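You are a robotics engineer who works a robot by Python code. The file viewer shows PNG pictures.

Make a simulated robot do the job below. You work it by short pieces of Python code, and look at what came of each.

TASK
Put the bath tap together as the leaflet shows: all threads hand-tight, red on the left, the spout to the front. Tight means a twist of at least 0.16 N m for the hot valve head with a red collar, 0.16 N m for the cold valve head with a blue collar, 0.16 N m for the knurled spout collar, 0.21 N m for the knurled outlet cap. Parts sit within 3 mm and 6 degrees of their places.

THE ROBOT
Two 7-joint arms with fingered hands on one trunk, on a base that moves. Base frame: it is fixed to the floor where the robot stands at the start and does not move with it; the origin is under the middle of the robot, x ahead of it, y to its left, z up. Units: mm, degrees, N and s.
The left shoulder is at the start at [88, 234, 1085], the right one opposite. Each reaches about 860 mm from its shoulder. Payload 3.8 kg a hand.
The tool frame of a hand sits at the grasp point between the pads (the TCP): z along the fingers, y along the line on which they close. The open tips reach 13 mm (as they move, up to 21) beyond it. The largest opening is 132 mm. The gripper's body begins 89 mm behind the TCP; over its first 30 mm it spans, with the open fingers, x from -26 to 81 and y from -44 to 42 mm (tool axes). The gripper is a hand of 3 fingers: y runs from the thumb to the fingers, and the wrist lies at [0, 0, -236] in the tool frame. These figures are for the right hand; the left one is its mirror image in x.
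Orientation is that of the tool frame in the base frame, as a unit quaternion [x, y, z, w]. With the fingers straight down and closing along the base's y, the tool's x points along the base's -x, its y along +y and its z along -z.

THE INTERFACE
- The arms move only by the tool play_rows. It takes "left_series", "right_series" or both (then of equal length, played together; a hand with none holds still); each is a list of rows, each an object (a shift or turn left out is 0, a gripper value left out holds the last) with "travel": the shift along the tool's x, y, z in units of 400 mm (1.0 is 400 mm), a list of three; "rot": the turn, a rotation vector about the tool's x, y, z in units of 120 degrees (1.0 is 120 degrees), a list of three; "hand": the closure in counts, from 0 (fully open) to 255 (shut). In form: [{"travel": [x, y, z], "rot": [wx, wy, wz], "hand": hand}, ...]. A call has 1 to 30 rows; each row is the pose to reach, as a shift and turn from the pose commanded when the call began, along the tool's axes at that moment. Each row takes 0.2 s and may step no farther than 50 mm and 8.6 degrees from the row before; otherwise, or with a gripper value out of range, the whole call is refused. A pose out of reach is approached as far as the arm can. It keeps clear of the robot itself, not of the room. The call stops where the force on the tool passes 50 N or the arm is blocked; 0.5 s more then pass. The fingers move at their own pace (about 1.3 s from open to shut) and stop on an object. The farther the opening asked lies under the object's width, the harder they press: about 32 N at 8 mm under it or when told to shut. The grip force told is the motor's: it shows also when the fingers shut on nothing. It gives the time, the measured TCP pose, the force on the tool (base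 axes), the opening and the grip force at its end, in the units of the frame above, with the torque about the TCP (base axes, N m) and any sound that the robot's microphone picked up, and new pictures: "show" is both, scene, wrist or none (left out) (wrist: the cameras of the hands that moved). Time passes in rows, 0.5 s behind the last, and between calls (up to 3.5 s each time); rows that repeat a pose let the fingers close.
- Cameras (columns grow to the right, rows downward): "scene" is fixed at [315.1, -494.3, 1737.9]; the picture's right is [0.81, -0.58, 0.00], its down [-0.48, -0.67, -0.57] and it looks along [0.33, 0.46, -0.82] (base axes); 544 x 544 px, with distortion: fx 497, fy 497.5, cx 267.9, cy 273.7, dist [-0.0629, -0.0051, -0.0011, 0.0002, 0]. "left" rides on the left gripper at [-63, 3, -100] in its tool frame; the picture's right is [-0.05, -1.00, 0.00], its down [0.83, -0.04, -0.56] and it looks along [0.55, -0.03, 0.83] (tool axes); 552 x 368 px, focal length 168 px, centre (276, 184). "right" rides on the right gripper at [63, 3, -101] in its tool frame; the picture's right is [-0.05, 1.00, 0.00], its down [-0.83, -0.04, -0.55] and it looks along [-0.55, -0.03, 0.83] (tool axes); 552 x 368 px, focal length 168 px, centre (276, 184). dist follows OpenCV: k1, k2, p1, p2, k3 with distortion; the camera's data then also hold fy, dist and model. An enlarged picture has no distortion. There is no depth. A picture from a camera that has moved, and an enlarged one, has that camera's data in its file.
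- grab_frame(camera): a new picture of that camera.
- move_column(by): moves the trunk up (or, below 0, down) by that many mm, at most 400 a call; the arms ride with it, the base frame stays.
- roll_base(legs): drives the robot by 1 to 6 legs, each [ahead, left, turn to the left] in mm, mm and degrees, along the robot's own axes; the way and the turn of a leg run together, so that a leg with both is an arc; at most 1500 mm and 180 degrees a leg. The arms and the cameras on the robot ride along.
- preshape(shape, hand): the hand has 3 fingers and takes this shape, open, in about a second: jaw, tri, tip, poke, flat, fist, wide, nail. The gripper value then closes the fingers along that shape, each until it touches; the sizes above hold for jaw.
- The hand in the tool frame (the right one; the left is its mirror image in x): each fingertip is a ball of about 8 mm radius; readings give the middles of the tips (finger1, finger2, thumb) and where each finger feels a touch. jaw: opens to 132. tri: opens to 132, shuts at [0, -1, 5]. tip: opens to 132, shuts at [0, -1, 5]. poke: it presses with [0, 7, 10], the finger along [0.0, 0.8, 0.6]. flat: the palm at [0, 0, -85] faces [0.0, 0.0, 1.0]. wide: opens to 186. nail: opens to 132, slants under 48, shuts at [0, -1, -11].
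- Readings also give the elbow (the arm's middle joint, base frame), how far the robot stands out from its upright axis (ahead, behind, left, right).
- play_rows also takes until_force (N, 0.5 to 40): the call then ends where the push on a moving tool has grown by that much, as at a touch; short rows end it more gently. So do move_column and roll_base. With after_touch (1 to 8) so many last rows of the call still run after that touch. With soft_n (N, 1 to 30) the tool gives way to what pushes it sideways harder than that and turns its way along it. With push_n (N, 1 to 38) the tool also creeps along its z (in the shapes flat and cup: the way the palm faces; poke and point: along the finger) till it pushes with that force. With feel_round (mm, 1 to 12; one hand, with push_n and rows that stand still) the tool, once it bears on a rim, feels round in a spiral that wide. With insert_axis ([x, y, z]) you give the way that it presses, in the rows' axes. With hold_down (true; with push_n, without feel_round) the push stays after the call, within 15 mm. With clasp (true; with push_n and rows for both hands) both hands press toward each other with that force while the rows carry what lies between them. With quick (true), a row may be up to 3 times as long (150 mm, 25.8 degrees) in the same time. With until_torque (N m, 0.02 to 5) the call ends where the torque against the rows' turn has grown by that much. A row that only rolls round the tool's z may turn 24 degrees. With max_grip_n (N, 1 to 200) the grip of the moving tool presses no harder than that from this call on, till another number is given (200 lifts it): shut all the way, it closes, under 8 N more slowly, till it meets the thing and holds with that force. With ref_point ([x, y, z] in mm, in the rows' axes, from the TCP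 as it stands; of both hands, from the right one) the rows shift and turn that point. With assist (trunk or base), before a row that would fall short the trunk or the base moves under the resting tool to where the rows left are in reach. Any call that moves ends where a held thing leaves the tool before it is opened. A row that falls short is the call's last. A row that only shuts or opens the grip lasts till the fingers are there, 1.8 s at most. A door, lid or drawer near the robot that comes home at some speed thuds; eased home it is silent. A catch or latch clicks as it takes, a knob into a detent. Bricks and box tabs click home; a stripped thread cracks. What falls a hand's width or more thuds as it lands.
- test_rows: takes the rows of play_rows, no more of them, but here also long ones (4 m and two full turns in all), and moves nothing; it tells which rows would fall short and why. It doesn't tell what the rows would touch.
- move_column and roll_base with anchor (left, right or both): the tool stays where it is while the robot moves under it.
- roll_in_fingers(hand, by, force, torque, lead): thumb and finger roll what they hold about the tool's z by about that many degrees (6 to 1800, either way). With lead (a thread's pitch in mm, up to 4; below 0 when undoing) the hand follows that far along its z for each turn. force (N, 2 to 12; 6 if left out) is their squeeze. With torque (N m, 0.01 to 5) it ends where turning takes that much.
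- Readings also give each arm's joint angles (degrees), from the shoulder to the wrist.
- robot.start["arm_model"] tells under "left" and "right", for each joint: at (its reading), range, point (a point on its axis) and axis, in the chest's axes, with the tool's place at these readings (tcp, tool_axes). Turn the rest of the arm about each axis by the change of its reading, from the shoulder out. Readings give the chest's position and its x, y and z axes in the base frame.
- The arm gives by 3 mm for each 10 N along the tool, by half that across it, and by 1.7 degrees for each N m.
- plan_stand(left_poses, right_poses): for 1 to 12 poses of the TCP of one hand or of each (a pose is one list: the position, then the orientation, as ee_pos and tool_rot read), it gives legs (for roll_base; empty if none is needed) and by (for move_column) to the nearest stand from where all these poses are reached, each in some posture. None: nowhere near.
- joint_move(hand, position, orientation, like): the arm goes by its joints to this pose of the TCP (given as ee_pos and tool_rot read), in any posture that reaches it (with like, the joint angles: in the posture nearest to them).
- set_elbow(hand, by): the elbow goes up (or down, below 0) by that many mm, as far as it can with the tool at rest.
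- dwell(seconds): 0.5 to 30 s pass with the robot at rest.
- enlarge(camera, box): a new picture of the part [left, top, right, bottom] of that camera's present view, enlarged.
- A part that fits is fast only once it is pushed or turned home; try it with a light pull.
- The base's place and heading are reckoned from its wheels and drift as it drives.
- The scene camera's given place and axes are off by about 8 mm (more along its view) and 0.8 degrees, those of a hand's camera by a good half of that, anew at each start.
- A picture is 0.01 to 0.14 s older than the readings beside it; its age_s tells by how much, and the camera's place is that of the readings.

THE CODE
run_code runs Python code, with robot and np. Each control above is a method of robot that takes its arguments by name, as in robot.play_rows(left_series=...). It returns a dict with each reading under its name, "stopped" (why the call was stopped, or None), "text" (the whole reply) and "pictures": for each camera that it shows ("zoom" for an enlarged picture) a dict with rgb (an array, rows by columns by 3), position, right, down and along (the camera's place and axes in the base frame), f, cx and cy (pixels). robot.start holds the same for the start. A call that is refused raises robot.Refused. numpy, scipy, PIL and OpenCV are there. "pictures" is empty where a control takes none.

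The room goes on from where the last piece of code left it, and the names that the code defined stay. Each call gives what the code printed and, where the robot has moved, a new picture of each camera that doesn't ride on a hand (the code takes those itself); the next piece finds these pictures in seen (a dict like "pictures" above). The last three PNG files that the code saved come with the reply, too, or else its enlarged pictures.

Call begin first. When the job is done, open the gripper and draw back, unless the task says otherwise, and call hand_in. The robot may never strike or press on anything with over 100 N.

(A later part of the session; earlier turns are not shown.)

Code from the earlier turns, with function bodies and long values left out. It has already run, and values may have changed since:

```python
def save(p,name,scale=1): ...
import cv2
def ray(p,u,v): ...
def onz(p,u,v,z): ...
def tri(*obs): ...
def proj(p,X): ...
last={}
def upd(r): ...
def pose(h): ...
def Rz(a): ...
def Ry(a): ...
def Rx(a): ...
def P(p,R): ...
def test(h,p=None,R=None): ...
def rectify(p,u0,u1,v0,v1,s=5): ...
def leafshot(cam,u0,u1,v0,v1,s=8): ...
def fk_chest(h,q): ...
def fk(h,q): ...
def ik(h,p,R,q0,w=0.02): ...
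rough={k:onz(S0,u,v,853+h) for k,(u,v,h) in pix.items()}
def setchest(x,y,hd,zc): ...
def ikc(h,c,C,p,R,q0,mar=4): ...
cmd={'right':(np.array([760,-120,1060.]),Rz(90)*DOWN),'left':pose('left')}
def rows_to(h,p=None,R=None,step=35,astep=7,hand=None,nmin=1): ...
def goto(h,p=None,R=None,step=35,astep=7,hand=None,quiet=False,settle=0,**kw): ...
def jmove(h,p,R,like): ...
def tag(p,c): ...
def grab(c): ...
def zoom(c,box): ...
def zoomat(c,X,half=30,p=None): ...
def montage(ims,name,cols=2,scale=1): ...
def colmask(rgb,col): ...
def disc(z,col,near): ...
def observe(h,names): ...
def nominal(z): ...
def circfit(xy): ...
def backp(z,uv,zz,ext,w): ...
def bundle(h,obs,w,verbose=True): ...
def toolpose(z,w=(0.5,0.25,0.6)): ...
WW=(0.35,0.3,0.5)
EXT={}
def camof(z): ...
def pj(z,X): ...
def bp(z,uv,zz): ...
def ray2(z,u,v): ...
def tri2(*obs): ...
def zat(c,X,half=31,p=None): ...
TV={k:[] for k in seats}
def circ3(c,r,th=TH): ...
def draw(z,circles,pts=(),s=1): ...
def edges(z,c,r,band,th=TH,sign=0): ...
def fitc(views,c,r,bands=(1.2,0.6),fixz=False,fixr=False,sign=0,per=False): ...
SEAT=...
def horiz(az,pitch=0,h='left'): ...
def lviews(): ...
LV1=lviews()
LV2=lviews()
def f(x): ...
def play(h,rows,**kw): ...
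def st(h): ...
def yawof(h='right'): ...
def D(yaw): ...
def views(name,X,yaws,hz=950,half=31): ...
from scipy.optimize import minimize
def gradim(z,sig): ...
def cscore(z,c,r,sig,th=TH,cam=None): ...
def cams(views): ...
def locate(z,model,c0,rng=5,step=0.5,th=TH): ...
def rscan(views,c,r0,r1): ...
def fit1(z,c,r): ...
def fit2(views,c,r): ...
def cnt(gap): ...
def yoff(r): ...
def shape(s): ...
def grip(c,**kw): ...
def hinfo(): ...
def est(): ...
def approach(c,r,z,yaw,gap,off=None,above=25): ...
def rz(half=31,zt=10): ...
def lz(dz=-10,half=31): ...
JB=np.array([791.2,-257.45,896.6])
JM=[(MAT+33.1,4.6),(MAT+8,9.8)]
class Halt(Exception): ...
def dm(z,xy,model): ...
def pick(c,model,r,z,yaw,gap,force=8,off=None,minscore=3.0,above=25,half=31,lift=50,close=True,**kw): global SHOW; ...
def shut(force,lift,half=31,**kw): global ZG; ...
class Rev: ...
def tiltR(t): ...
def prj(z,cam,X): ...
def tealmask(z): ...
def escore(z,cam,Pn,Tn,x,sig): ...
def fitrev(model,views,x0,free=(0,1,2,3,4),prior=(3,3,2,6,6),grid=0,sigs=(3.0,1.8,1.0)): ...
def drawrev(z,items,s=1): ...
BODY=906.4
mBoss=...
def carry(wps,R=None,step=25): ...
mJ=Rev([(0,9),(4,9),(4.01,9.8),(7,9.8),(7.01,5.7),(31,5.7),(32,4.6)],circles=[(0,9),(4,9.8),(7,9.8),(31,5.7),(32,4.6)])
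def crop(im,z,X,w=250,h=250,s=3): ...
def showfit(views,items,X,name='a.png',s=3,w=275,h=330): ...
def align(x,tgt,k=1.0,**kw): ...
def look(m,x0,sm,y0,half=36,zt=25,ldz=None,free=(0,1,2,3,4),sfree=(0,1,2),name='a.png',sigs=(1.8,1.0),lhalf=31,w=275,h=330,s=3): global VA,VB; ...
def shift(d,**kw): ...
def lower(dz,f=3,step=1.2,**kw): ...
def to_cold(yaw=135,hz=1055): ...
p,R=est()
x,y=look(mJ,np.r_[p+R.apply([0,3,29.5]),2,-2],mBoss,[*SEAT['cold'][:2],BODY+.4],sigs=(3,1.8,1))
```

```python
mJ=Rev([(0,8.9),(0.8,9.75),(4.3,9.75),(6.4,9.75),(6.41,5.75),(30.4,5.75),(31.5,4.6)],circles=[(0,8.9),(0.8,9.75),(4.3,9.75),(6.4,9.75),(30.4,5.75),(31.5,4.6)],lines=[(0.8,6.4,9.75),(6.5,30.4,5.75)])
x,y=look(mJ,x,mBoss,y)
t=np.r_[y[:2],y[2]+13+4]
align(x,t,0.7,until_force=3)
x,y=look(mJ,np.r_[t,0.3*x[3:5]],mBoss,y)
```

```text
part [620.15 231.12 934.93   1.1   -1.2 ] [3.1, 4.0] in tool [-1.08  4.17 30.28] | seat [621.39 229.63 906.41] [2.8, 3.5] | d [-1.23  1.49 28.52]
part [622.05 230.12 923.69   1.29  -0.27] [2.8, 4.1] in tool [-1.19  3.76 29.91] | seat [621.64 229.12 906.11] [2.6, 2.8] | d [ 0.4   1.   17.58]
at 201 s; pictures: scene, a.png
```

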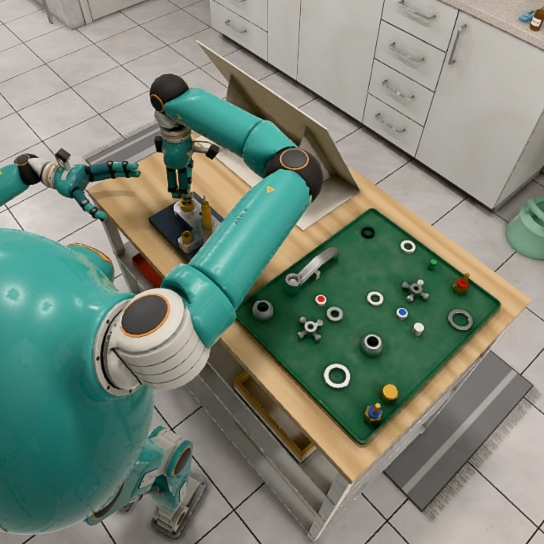

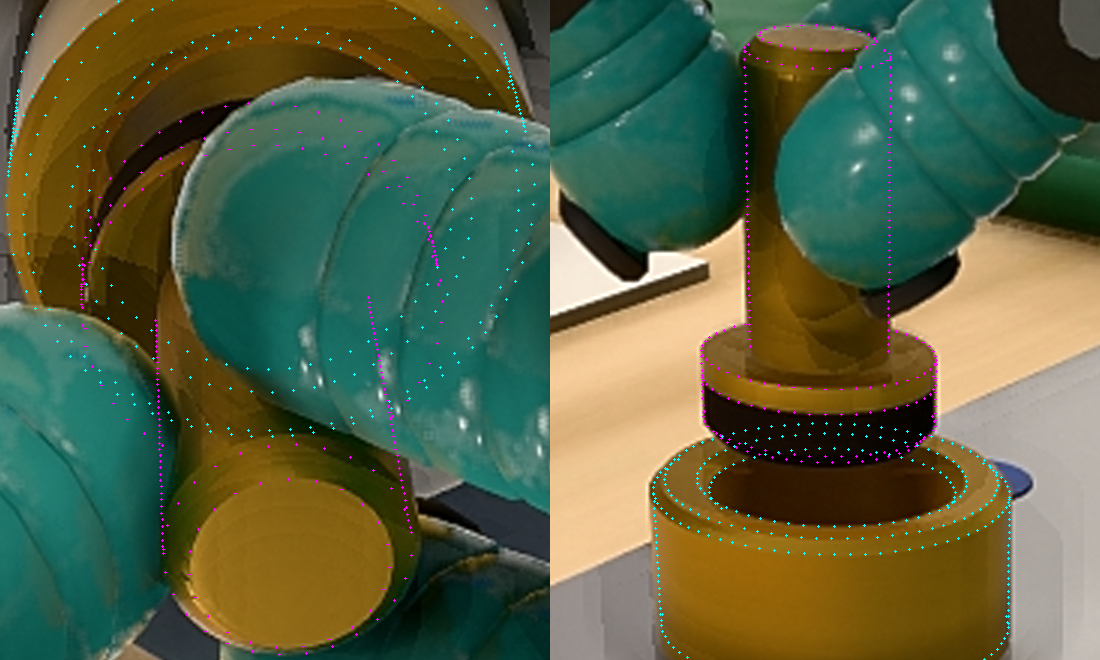

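```python
shift([-0.4,-0.9,0])
z0=pose('right')[0][2]
lower(20,2.5)
ims=[rz(36,15),lz(-15)]
if z0-pose('right')[0][2]>15.5:
    grip(cnt(28));shift([0,0,35]);ims+=[rz(31,50),lz(-48)]
montage(ims,'a.png',2)
```

```text
right p [627.2 231.5 947. ] ypr [134.71  -0.37   0.9 ] F [0.2, 0.2, 0.5] T [0.0, -0.01, -0.01] gap 0.2 gf 3.5 q [104  37 -72  91 -86  91  61] stopped in row 8 (right hand): the force on the tool changed by as much as was asked; the commanded pose now l
 went down 6.4
  tips [[12.2, 7.8, 4.6], [-11.8, 8.8, 5.1], [-0.2, -7.9, 5.1]] touch ['right_touch: [[5.6, 5.2, 4.4], [-5.9, 7.1, 4.7], [0.1, -1.1, 4.8]]'] gap 0.2 gf 3.5
at 204 s; pictures: scene, a.png
```

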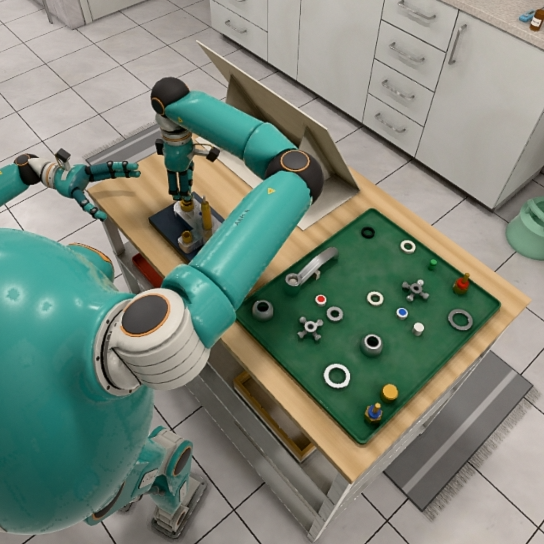

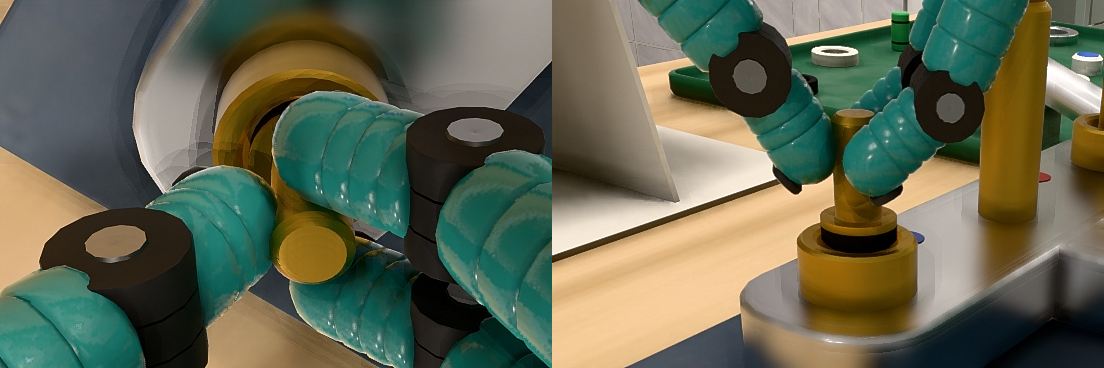

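```python
x,y=look(mJ,[621.6,229.3,918,0,0],mBoss,y,sigs=(3,1.8,1))
```

```text
part [621.6  228.32 918.14  -0.32   2.62] [2.6, 3.3] in tool [-1.28  5.5  28.86] | seat [622.19 229.22 906.03] [2.3, 2.7] | d [-0.6  -0.9  12.11]
at 204 s; pictures: a.png
```

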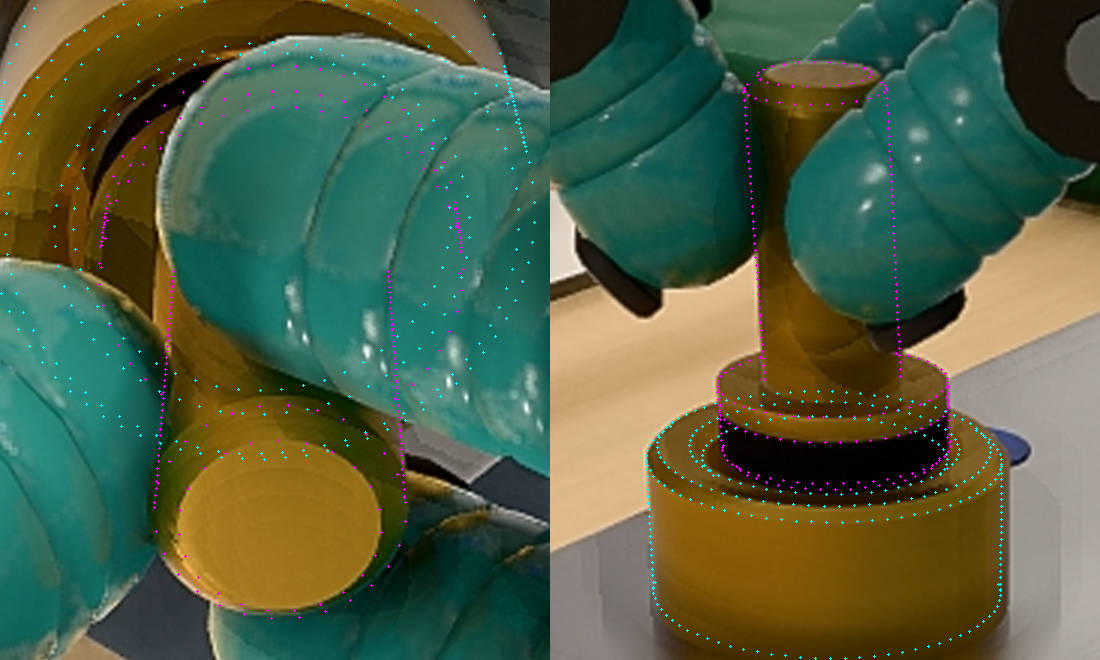

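```python
shift([0,0,2.0]);shift([0.4,0.5,0])
z0=pose('right')[0][2]
lower(16,2.5)
ims=[rz(36,15),lz(-15)]
if pose('right')[0][2]<937:
    grip(cnt(28));shift([0,0,35]);ims+=[rz(31,50),lz(-48)]
montage(ims,'a.png',2)
```

```text
right p [625.7 231.1 948.7] ypr [134.71  -0.37   0.9 ] F [-0.3, 0.8, 0.4] T [0.0, -0.01, 0.0] gap 0.2 gf 3.8 q [104  37 -72  91 -86  91  61] stopped in row 5 (right hand): the force on the tool changed by as much as was asked; the commanded pose now l
 went down 0.3
  tips [[12.2, 7.8, 4.6], [-11.8, 8.8, 5.1], [0.2, -6.9, 3.7]] touch ['right_touch: [[5.6, 6.1, 4.9], [-6.2, 7.7, 5.1], [0.4, -0.5, 4.9]]'] gap 0.2 gf 3.8
at 207 s; pictures: scene, a.png
```

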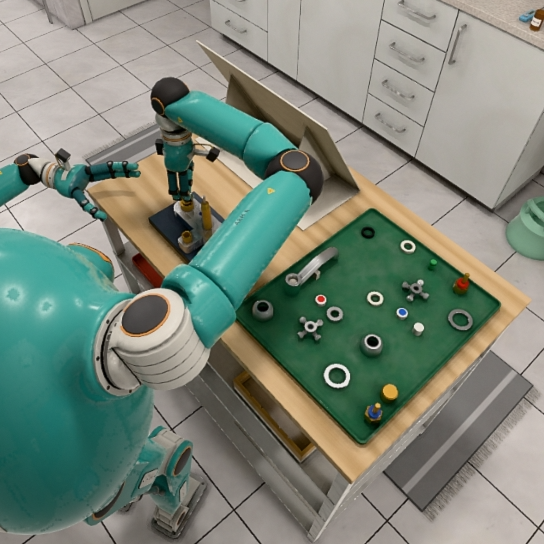

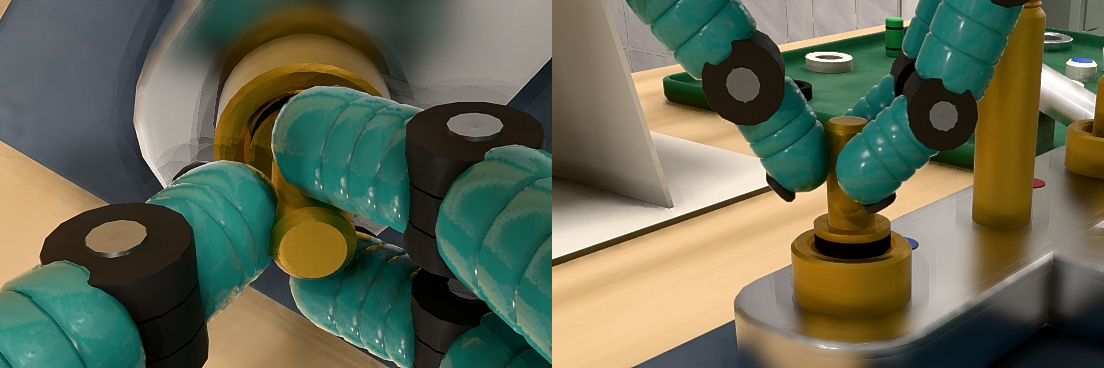

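```python
x,y=look(mJ,[621.6,229.3,918,0,0],mBoss,[621.6,229.3,906.2],sigs=(3,1.8,1),name='b.png')
shift([0,0,3.0])
x,y=look(mJ,x+[0,0,3,0,0],mBoss,y,sigs=(3,1.8,1))
```

```text
part [621.33 229.07 918.12   0.12   0.29] [2.8, 3.6] in tool [-1.38  4.28 29.94] | seat [621.36 229.33 906.29] [2.6, 2.8] | d [-0.03 -0.26 11.83]
part [621.97 228.65 921.73  -0.15   0.07] [2.7, 3.8] in tool [-0.83  4.64 29.68] | seat [621.45 229.75 906.32] [2.5, 2.8] | d [ 0.51 -1.1  15.41]
at 207 s; pictures: scene, b.png, a.png
```

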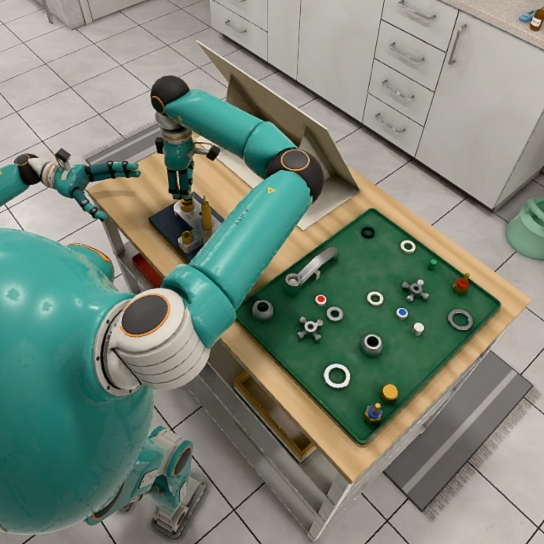

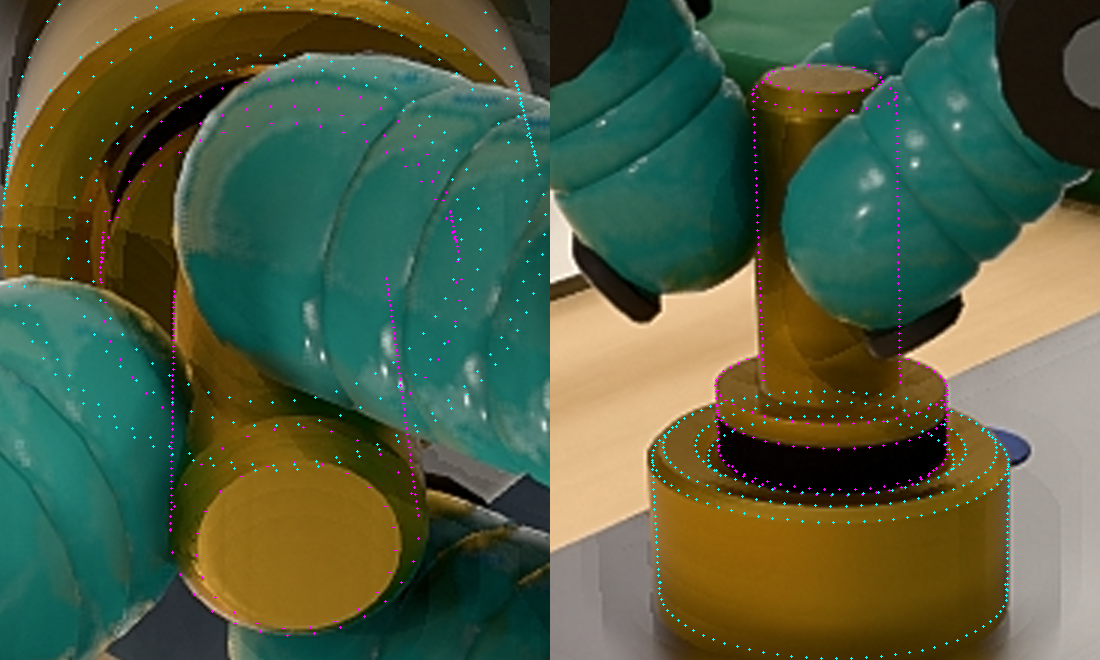

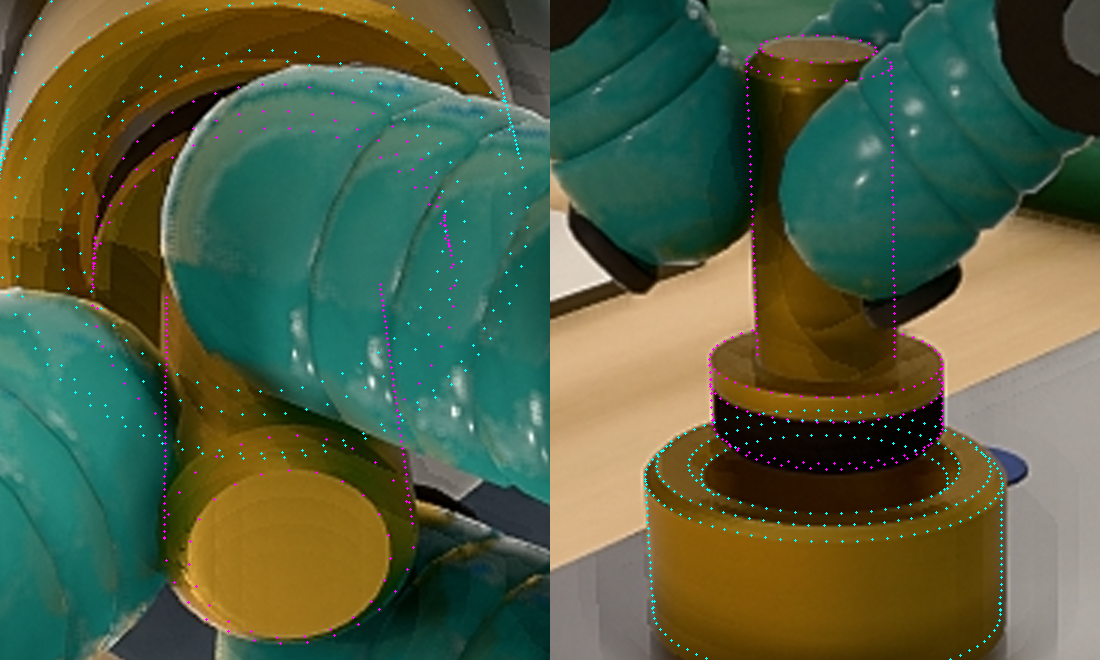

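```python
def camof(z):
    if 'cam0' not in z:
        p,R=toolpose(z,WW);e=EXT[z['hand']]; z['cam0']=(p+R.apply(e[0]),R*e[1])
    return z['cam0'][0]+z.get('dcam',0),z['cam0'][1]
def backp2(z,uv,zz):
    o,R=camof(z);uv=np.atleast_2d(np.array(uv,float))
    d=R.apply(np.c_[(uv[:,0]+0.5-z['cx'])/z['f'],(uv[:,1]+0.5-z['cy'])/z['f'],np.ones(len(uv))])
    return o+d*((zz-o[2])/d[:,2])[:,None]
bp=backp2
def visible(z,cam,m,x,occ=()):
    M=tiltR(x[3:5]);Pn,Tn=m.pts(M.T@(cam[0]-x[:3]));X=Pn@M.T+x[:3]
    U=prj(z,cam,X).astype(np.float32)
    k=(cv2.remap(tealmask(z),U[None,:,0].copy(),U[None,:,1].copy(),cv2.INTER_NEAREST,borderMode=cv2.BORDER_CONSTANT,borderValue=1)[0]<.5)
    dv=cam[0]-X;dv/=np.linalg.norm(dv,axis=1)[:,None]
    for om,ox in occ:
        ox=five(ox);Q=(X[:,None]+dv[:,None]*np.arange(0.7,90,0.7)[None,:,None]-ox[:3])@tiltR(ox[3:5])
        k&=~om.inside(Q).any(1)
    return (Pn[k],Tn[k]) if k.sum()>5 else (Pn,Tn)
def five(x): return np.array(list(x)+[0,0][:5-len(x)],float)
def register(z,sm,y,occ=(),rng=1.5):
    z['dcam']=np.zeros(3);cam=cams([z])[0];y=five(y)
    d=y[:3]+[0,0,sm.o[-1,0]/2]-cam[0];d/=np.linalg.norm(d);e1=np.cross(d,[0,0,1]);e1/=np.linalg.norm(e1);e2=np.cross(d,e1)
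    Pn,Tn=visible(z,cam,sm,y,occ)
    def f(a,sig): return -escore(z,(cam[0]+a[0]*e1+a[1]*e2,cam[1]),Pn,Tn,y,sig)+0.04*(a[0]**2+a[1]**2)
    g=np.arange(-rng,rng+.01,0.25);a=np.array(min(((i,j) for i in g for j in g),key=lambda a:f(a,1.5)))
    s=minimize(f,a,args=(1.0,),method='Nelder-Mead',options=dict(initial_simplex=[a,a+[.15,0],a+[0,.15]],xatol=0.02,fatol=1e-3))
    z['dcam']=s.x[0]*e1+s.x[1]*e2; return s.x.round(2),round(-s.fun,1)
def mkboss(v):
    ro,ri,H,c1,c2=v
    return Rev([(0,ro),(H-c1,ro),(H,ro-c1)],[(0,ri),(H-c2,ri),(H,ri+c2)],circles=[(0,ro),(H-c1,ro),(H,ro-c1),(H,ri+c2),(H-c2,ri)])
def tune(mk,v0,vs,iters=2,steps=None):
    v=np.array(v0,float)
    for it in range(iters):
        m=mk(v)
        for z,y in vs: register(z,m,y)
        cs=cams([z for z,y in vs])
        def sc(v):
            m=mk(v);return np.mean([escore(z,cam,*visible(z,cam,m,five(y)),five(y),1.0) for (z,y),cam in zip(vs,cs)])
        for i in range(len(v)):
            ds=np.array([-.6,-.4,-.2,-.1,0,.1,.2,.4,.6]) if it==0 else np.array([-.2,-.1,0,.1,.2])
            ss=[sc(v+d*np.eye(len(v))[i]) for d in ds];v[i]+=ds[int(np.argmax(ss))]
        print(v,max(ss))
    return v
YC=np.array([621.5,229.4,906.3]);YH=np.array([634.6,73.3,906.3])
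vs=[(z,YC) for z in TV['cold'][2:]+[LV1[0],LV2[0]]]+[(z,YH) for z in TV['hot'][:3]]
vb=tune(mkboss,[15.2,10.5,13,1,1],vs,3);mBoss=mkboss(vb)
montage([crop(drawrev(z,[(mBoss,y)],3),z,y+[0,0,8],275,275) for z,y in vs[:6]],'a.png',2)
```

```text
[15.4 10.5 13.1  0.9  1. ] 3.775237335221216
[15.5 10.5 13.1  1.   1. ] 3.9644200737709285
[15.5 10.5 13.1  1.   1. ] 3.9694136072808828
at 207 s; pictures: a.png
```

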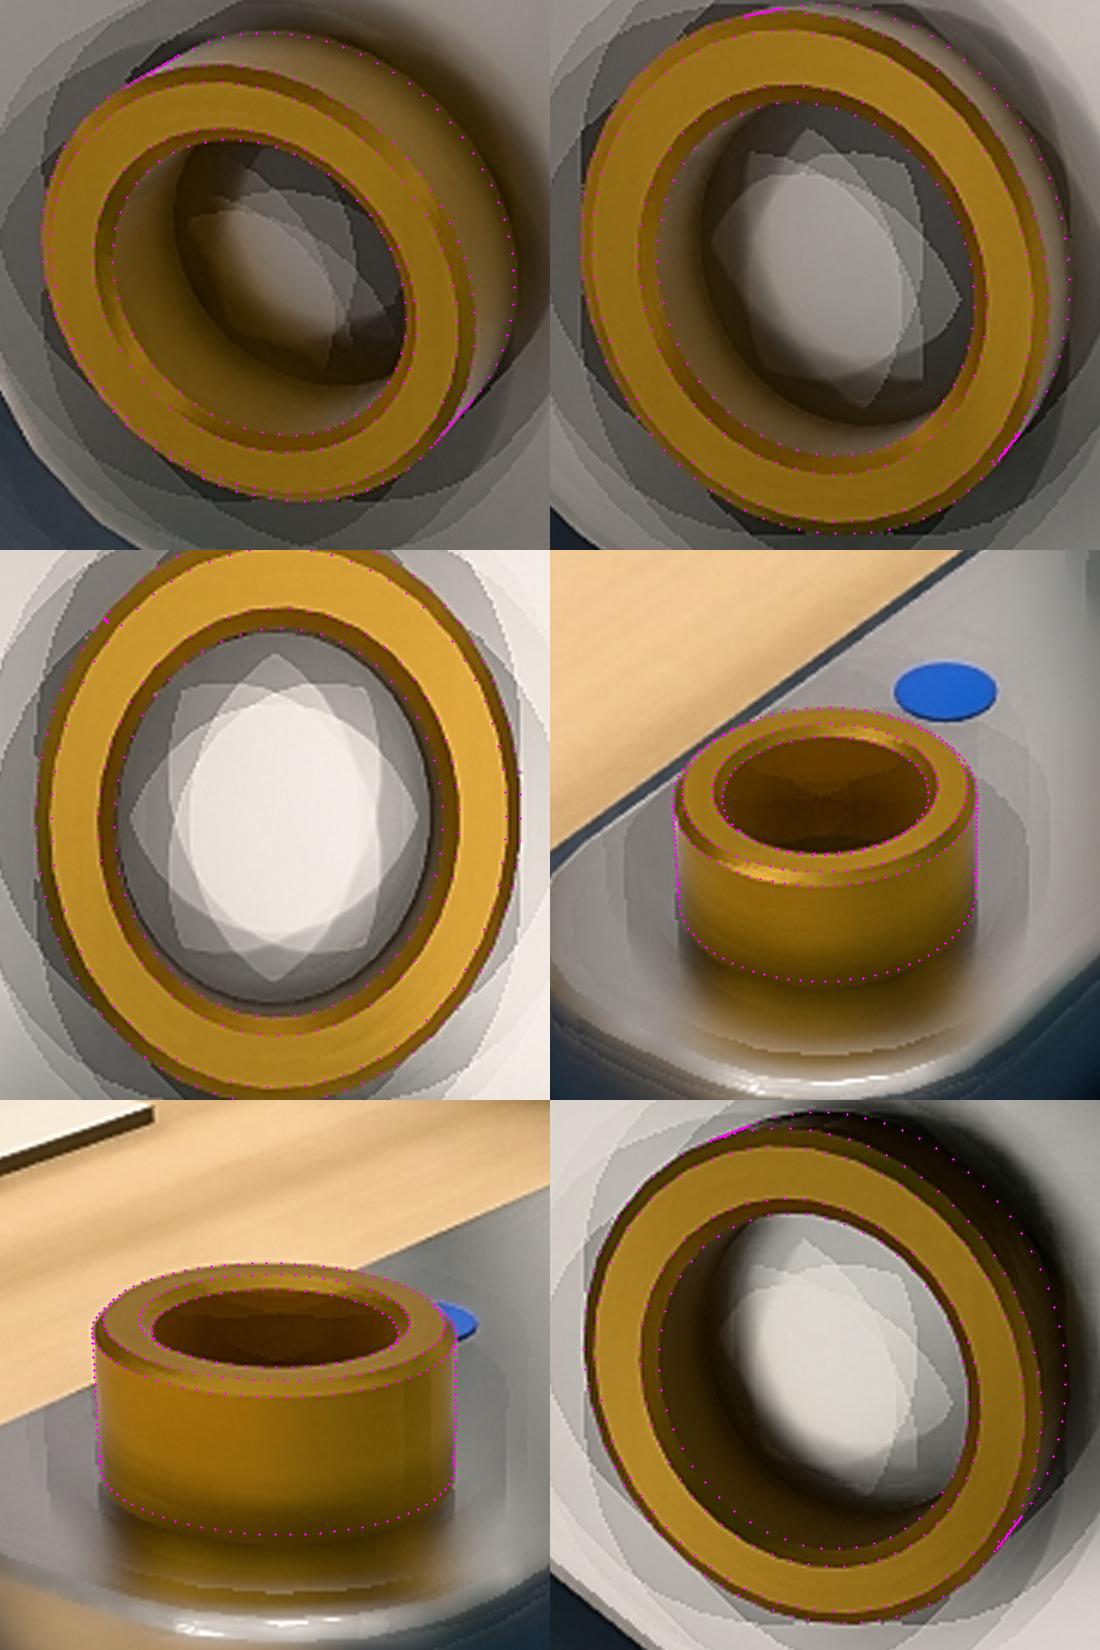

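```python
def fitrev(model,views,x0,free=(0,1,2,3,4),prior=(3,3,2,6,6),grid=0,sigs=(3.0,1.8,1.0),occ=()):
    x0=five(x0);x=x0.copy();cs=cams(views);free=list(free);prior=np.array(prior,float)
    def prep(x): return [visible(z,cam,model,x,occ) for z,cam in zip(views,cs)]
    def tot(y,sig,PT):
        xx=x.copy();xx[free]=y
        return -np.mean([escore(z,cam,*pt,xx,sig) for z,cam,pt in zip(views,cs,PT)])+0.05*(((xx-x0)/prior)**2).sum()
    if grid:
        PT=prep(x);g=np.arange(-grid,grid+1e-6,0.5);y0=x[free];gz=np.arange(-2,2.1,1.0) if 2 in free else [0]
        def add(a,b,c):
            y=y0.copy();y[0]+=a;y[1]+=b
            if c: y[2]+=c
            return y
        x[free]=min((add(a,b,c) for a in g for b in g for c in gz),key=lambda y:tot(y,2.2,PT))
    for sig in sigs:
        PT=prep(x);y0=x[free];stp=np.array([.3,.3,.3,1,1])[free]*sig
        s=minimize(tot,y0,args=(sig,PT),method='Nelder-Mead',options=dict(initial_simplex=[y0]+[y0+e for e in np.diag(stp)],xatol=0.03,fatol=2e-3,maxfev=500));x[free]=s.x
    return x,[round(float(escore(z,cam,*pt,x,1.0)),1) for z,cam,pt in zip(views,cs,PT)]
def look(m,x0,sm,y,half=38,free=(0,1,2,3,4),name='a.png',sigs=(1.8,1.0),lhalf=31,w=275,h=330,s=3,grid=0,mid=None,new=True,prior=(3,3,2,6,6)):
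    global VA,VB
    x0=five(x0);y=five(y)
    if mid is None: mid=(x0[:3]+y[:3]+[0,0,sm.o[-1,0]])/2+[0,0,m.o[-1,0]/3]
    if new: VA=zat('right',mid,half);VB=zat('left',mid,lhalf)
    rg=[register(z,sm,y,[(m,x0)]) for z in(VA,VB)]
    x,s1=fitrev(m,[VA,VB],x0,free,prior,grid,sigs,occ=[(sm,y)])
    p,R=toolpose(VA,WW);p=p+VA['dcam']
    print('part',x,s1,'in tool',R.inv().apply(x[:3]-p),'| reg',rg,'| d',x[:3]-y[:3])
    showfit([VA,VB],[(m,x),(sm,y)],mid,name,s,w,h);return x
x=look(mJ,x,mBoss,YC,sigs=(3,1.8,1))
```

```text
part [622.38 228.14 921.64  -0.11   0.2 ] [2.8, 3.9] in tool [-0.76  4.57 29.49] | reg [(array([-0.14,  0.63]), np.float64(3.2)), (array([ 0.03, -0.15]), np.float64(3.3))] | d [ 0.88 -1.26 15.34]
at 207 s; pictures: a.png
```

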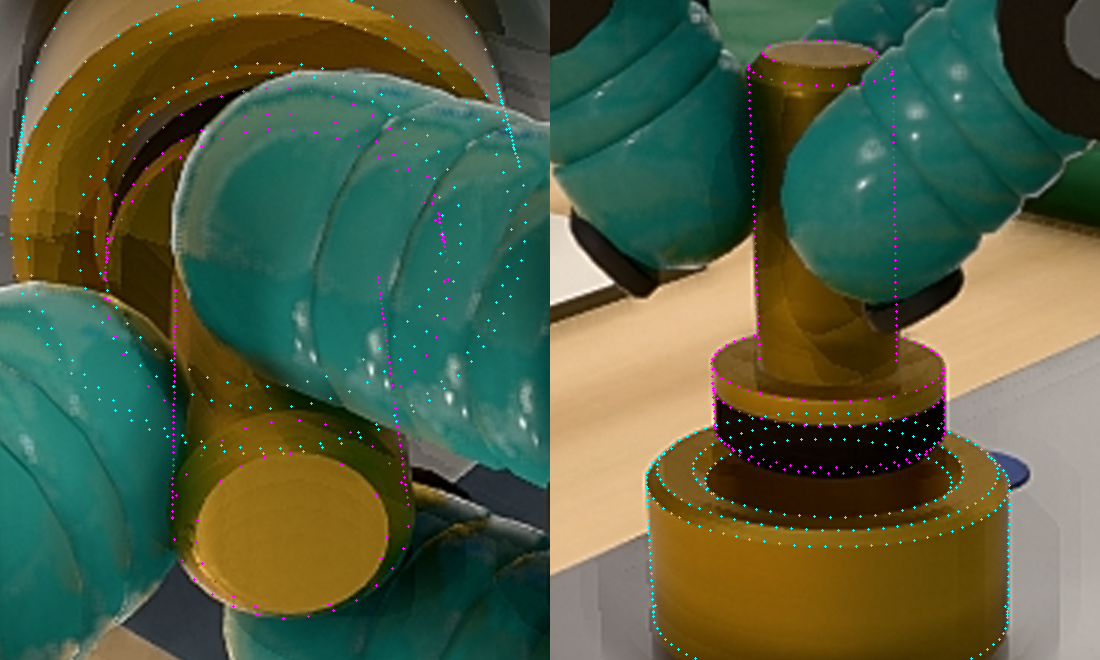

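```python
shift([-1.0,1.35,0])
x=look(mJ,x+[-1,1.35,0,0,0],mBoss,YC,name='b.png')
if np.linalg.norm(x[:2]-YC[:2])<0.7:
    lower(17.5,3)
    ims=[rz(36,15),lz(-15)]
    if pose('right')[0][2]<938:
        grip(cnt(28));shift([0,0,35]);ims+=[rz(31,50),lz(-48)]
    montage(ims,'a.png',2)
```

```text
part [621.55 230.16 921.6   -0.28   0.04] [2.9, 3.8] in tool [-0.62  4.57 29.42] | reg [(array([0.18, 0.35]), np.float64(3.3)), (array([ 0.01, -0.12]), np.float64(3.3))] | d [ 0.05  0.76 15.3 ]
at 208 s; pictures: scene, b.png
```

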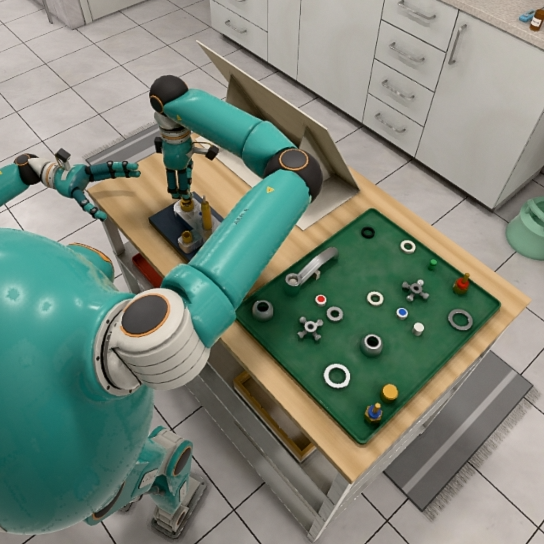

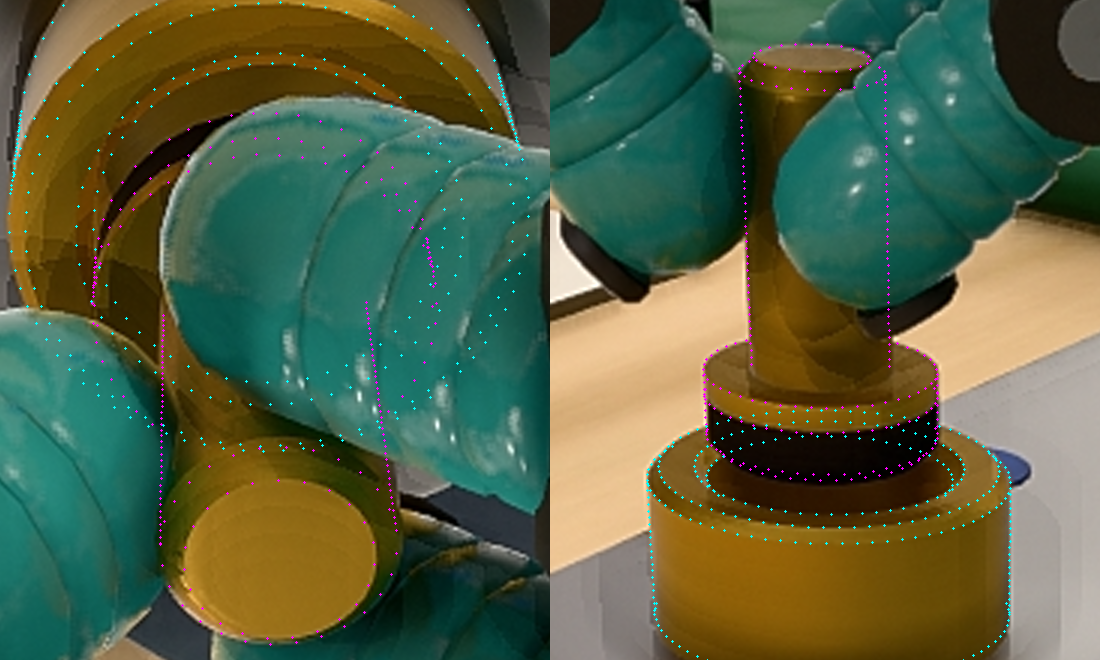

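```python
shift([-0.1,-0.5,0])
x=look(mJ,x+[-.1,-.5,0,0,0],mBoss,YC,name='b.png')
if np.linalg.norm(x[:2]-YC[:2])<0.7:
    lower(17.5,3)
    ims=[rz(36,15),lz(-15)]
    if pose('right')[0][2]<938:
        grip(cnt(28));shift([0,0,35]);ims+=[rz(31,50),lz(-48)]
    montage(ims,'a.png',2)
```

```text
part [621.49 228.89 921.62  -0.25   0.19] [2.6, 3.9] in tool [-0.86  4.57 29.72] | reg [(array([-0.05,  0.73]), np.float64(3.2)), (array([ 0.03, -0.09]), np.float64(3.3))] | d [-0.01 -0.51 15.32]
right p [626.2 232.1 936.7] ypr [134.82  -0.26   0.86] F [0.1, 0.4, 0.8] T [0.01, -0.01, 0.01] gap 0.2 gf 3.9 q [103  36 -73  91 -87  90  62] stopped in row 15 (right hand): the force on the tool changed by as much as was asked; the commanded pose now 
 went down 15.0
  tips [[12.2, 7.8, 4.6], [-11.7, 10.1, 4.8], [0.2, -6.9, 3.7]] touch ['right_touch: [[6.2, 5.4, 5.0], [-6.1, 7.1, 4.7], [1.7, -1.5, 5.1]]'] gap 0.2 gf 3.9
at 215 s; pictures: scene, b.png, a.png
```

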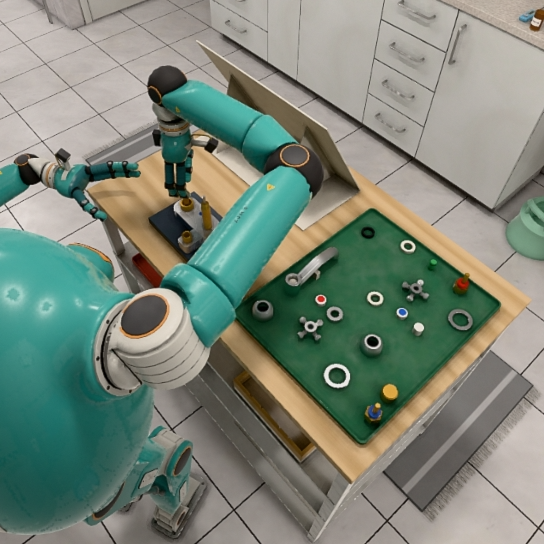

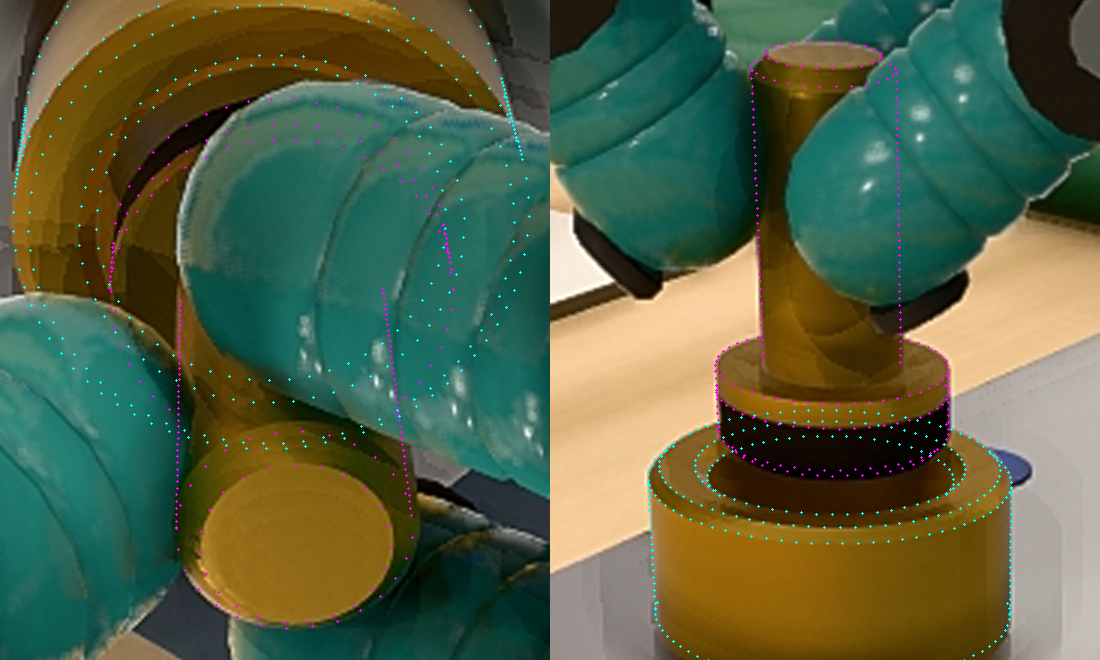

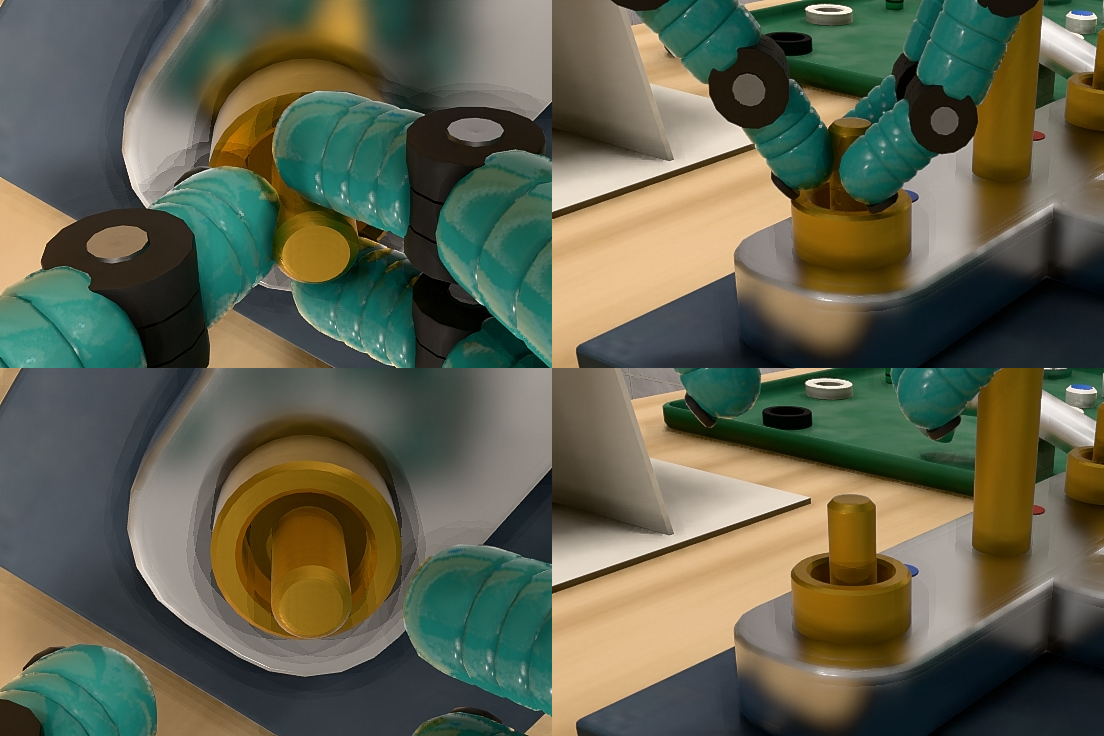

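```python
def from_tap(hz=1050,yaw=125):
    p=cmd['right'][0]
    carry([[p[0],p[1],hz]]);carry([[640,60,hz],[720,-70,hz-40]] if p[1]>100 else [[720,-70,hz-40]],D(yaw))
from_tap();grip(0)
V=views('green',rough['green']+[-3,-4,8],(125,40));st('right')
zl=zat('left',rough['green']+[-3,-4,5])
montage(V+[zl],'a.png',2)
```

```text
right p [ 969.6 -200.3  951. ] ypr [40.24 -0.07 -0.15] F [-0.1, 0.3, 0.6] T [-0.03, 0.04, 0.0] gap 132.0 gf 0.1 q [ 89  77 -69  50 -84  91  73]
at 227 s; pictures: scene, a.png
```

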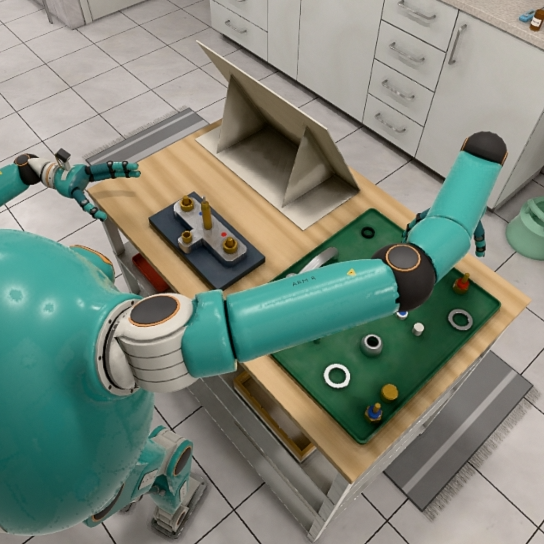

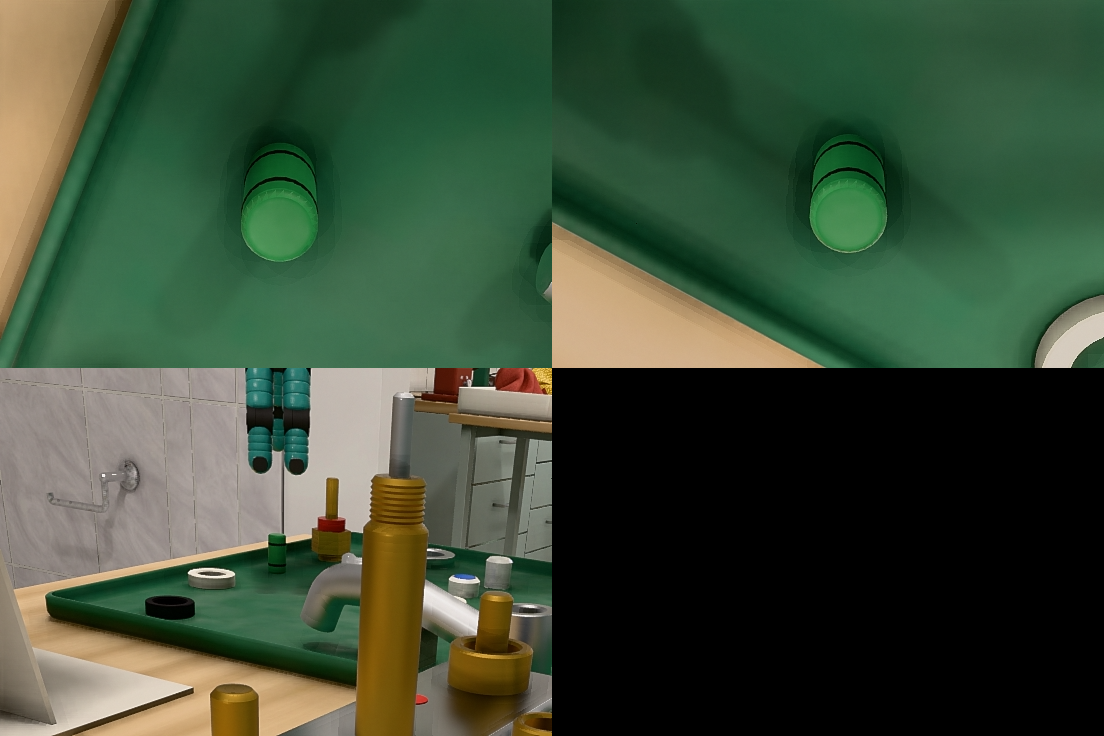

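```python
t,e=tri2((V[0],279,226),(V[1],296,216));print(t,e)
c1=fit2(V,t,5.3);print(c1, rscan(V,c1[0],4,8))
MV=864.8
def mkg(v):
    r,H,a,b=v
    return Rev([(0,r-1),(1,r),(H-1,r),(H,r-1)],circles=[(1,r),(H-1,r),(H,r-1),(a,r),(a+1.6,r),(b,r),(b+1.6,r)])
GX=np.r_[c1[0][:2],MV]
vg=tune(mkg,[6.4,c1[0][2]-MV,5,18.5],[(z,GX) for z in V],3);mG=mkg(vg)
YO=np.array([573.4,146.6,906.3])
vo=tune(mkboss,[10.5,7.2,15.2,1,1],[(z,YO) for z in TV['outlet']+[LV1[1],LV2[1]]],3);mOut=mkboss(vo)
montage([crop(drawrev(z,[(mG,GX)],3),z,GX+[0,0,12],275,275) for z in V]+[crop(drawrev(z,[(mOut,YO)],3),z,YO+[0,0,8],275,275) for z in (TV['outlet'][0],LV2[1])],'a.png',2)
```

```text
[ 967.1  -199.16  891.37] [0.28, 0.28]
(array([ 967.15, -199.18,  891.38]), 6.57, [0.33, 0.33], [3.0, 4.0]) [(5.1, 1.67), (5.5, 1.7), (6.4, 2.8), (6.8, 2.18), (7.7, 1.43)]
[ 6.5  26.48  5.1  19.1 ] 3.2598090334726946
[ 6.5  26.68  5.1  19.  ] 3.3355819202681625
[ 6.5  26.78  5.1  19.  ] 3.3364568927053577
[10.5  7.2 15.2  1.   1. ] 3.3045392216494105
[10.5  7.2 15.2  1.   1. ] 3.3045392216494105
[10.5  7.2 15.2  1.   1. ] 3.3045392216494105
at 227 s; pictures: a.png
```

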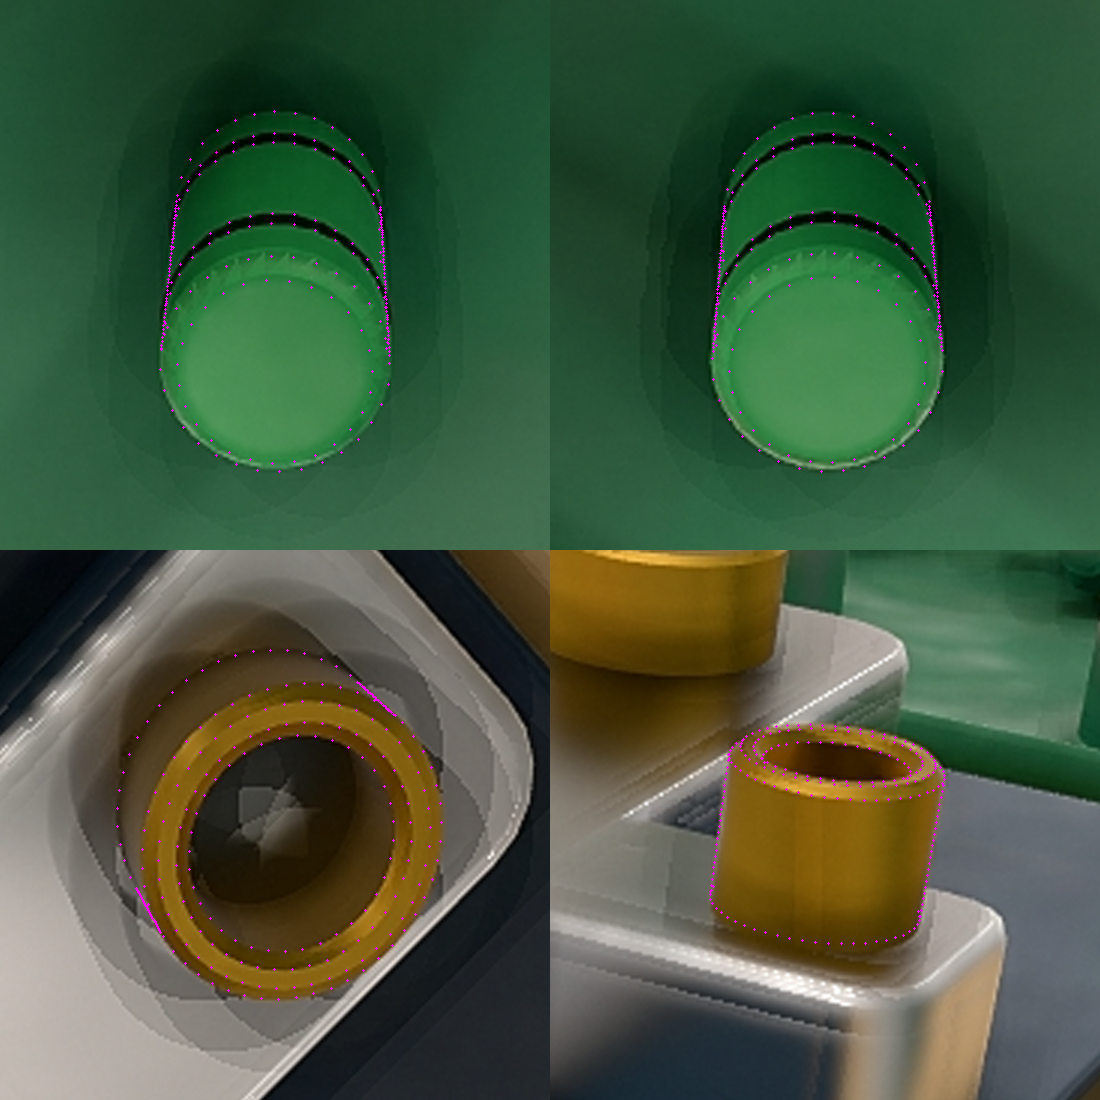

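```python
GM=[(MV+25.8,6.5),(MV+26.8,5.5)]
pick(GX,GM,6.5,891.8,125,28,force=4,minscore=2.3)
```

```text
hover [ 2.23 -1.23] 2.2
Traceback (most recent call last):
  File "code61", line 3, in <module>
    pick(GX,GM,6.5,891.8,125,28,force=4,minscore=2.3)
    ~~~~^^^^^^^^^^^^^^^^^^^^^^^^^^^^^^^^^^^^^^^^^^^^^
  File "code41", line 10, in pick
    if s<minscore or np.linalg.norm(xy-c)>2: montage(SHOW+[grab('right')],'a.png');raise Halt('not where expected')
                                                                                   ^^^^^^^^^^^^^^^^^^^^^^^^^^^^^^^^
Halt: not where expected
at 234 s; pictures: scene, a.png
```

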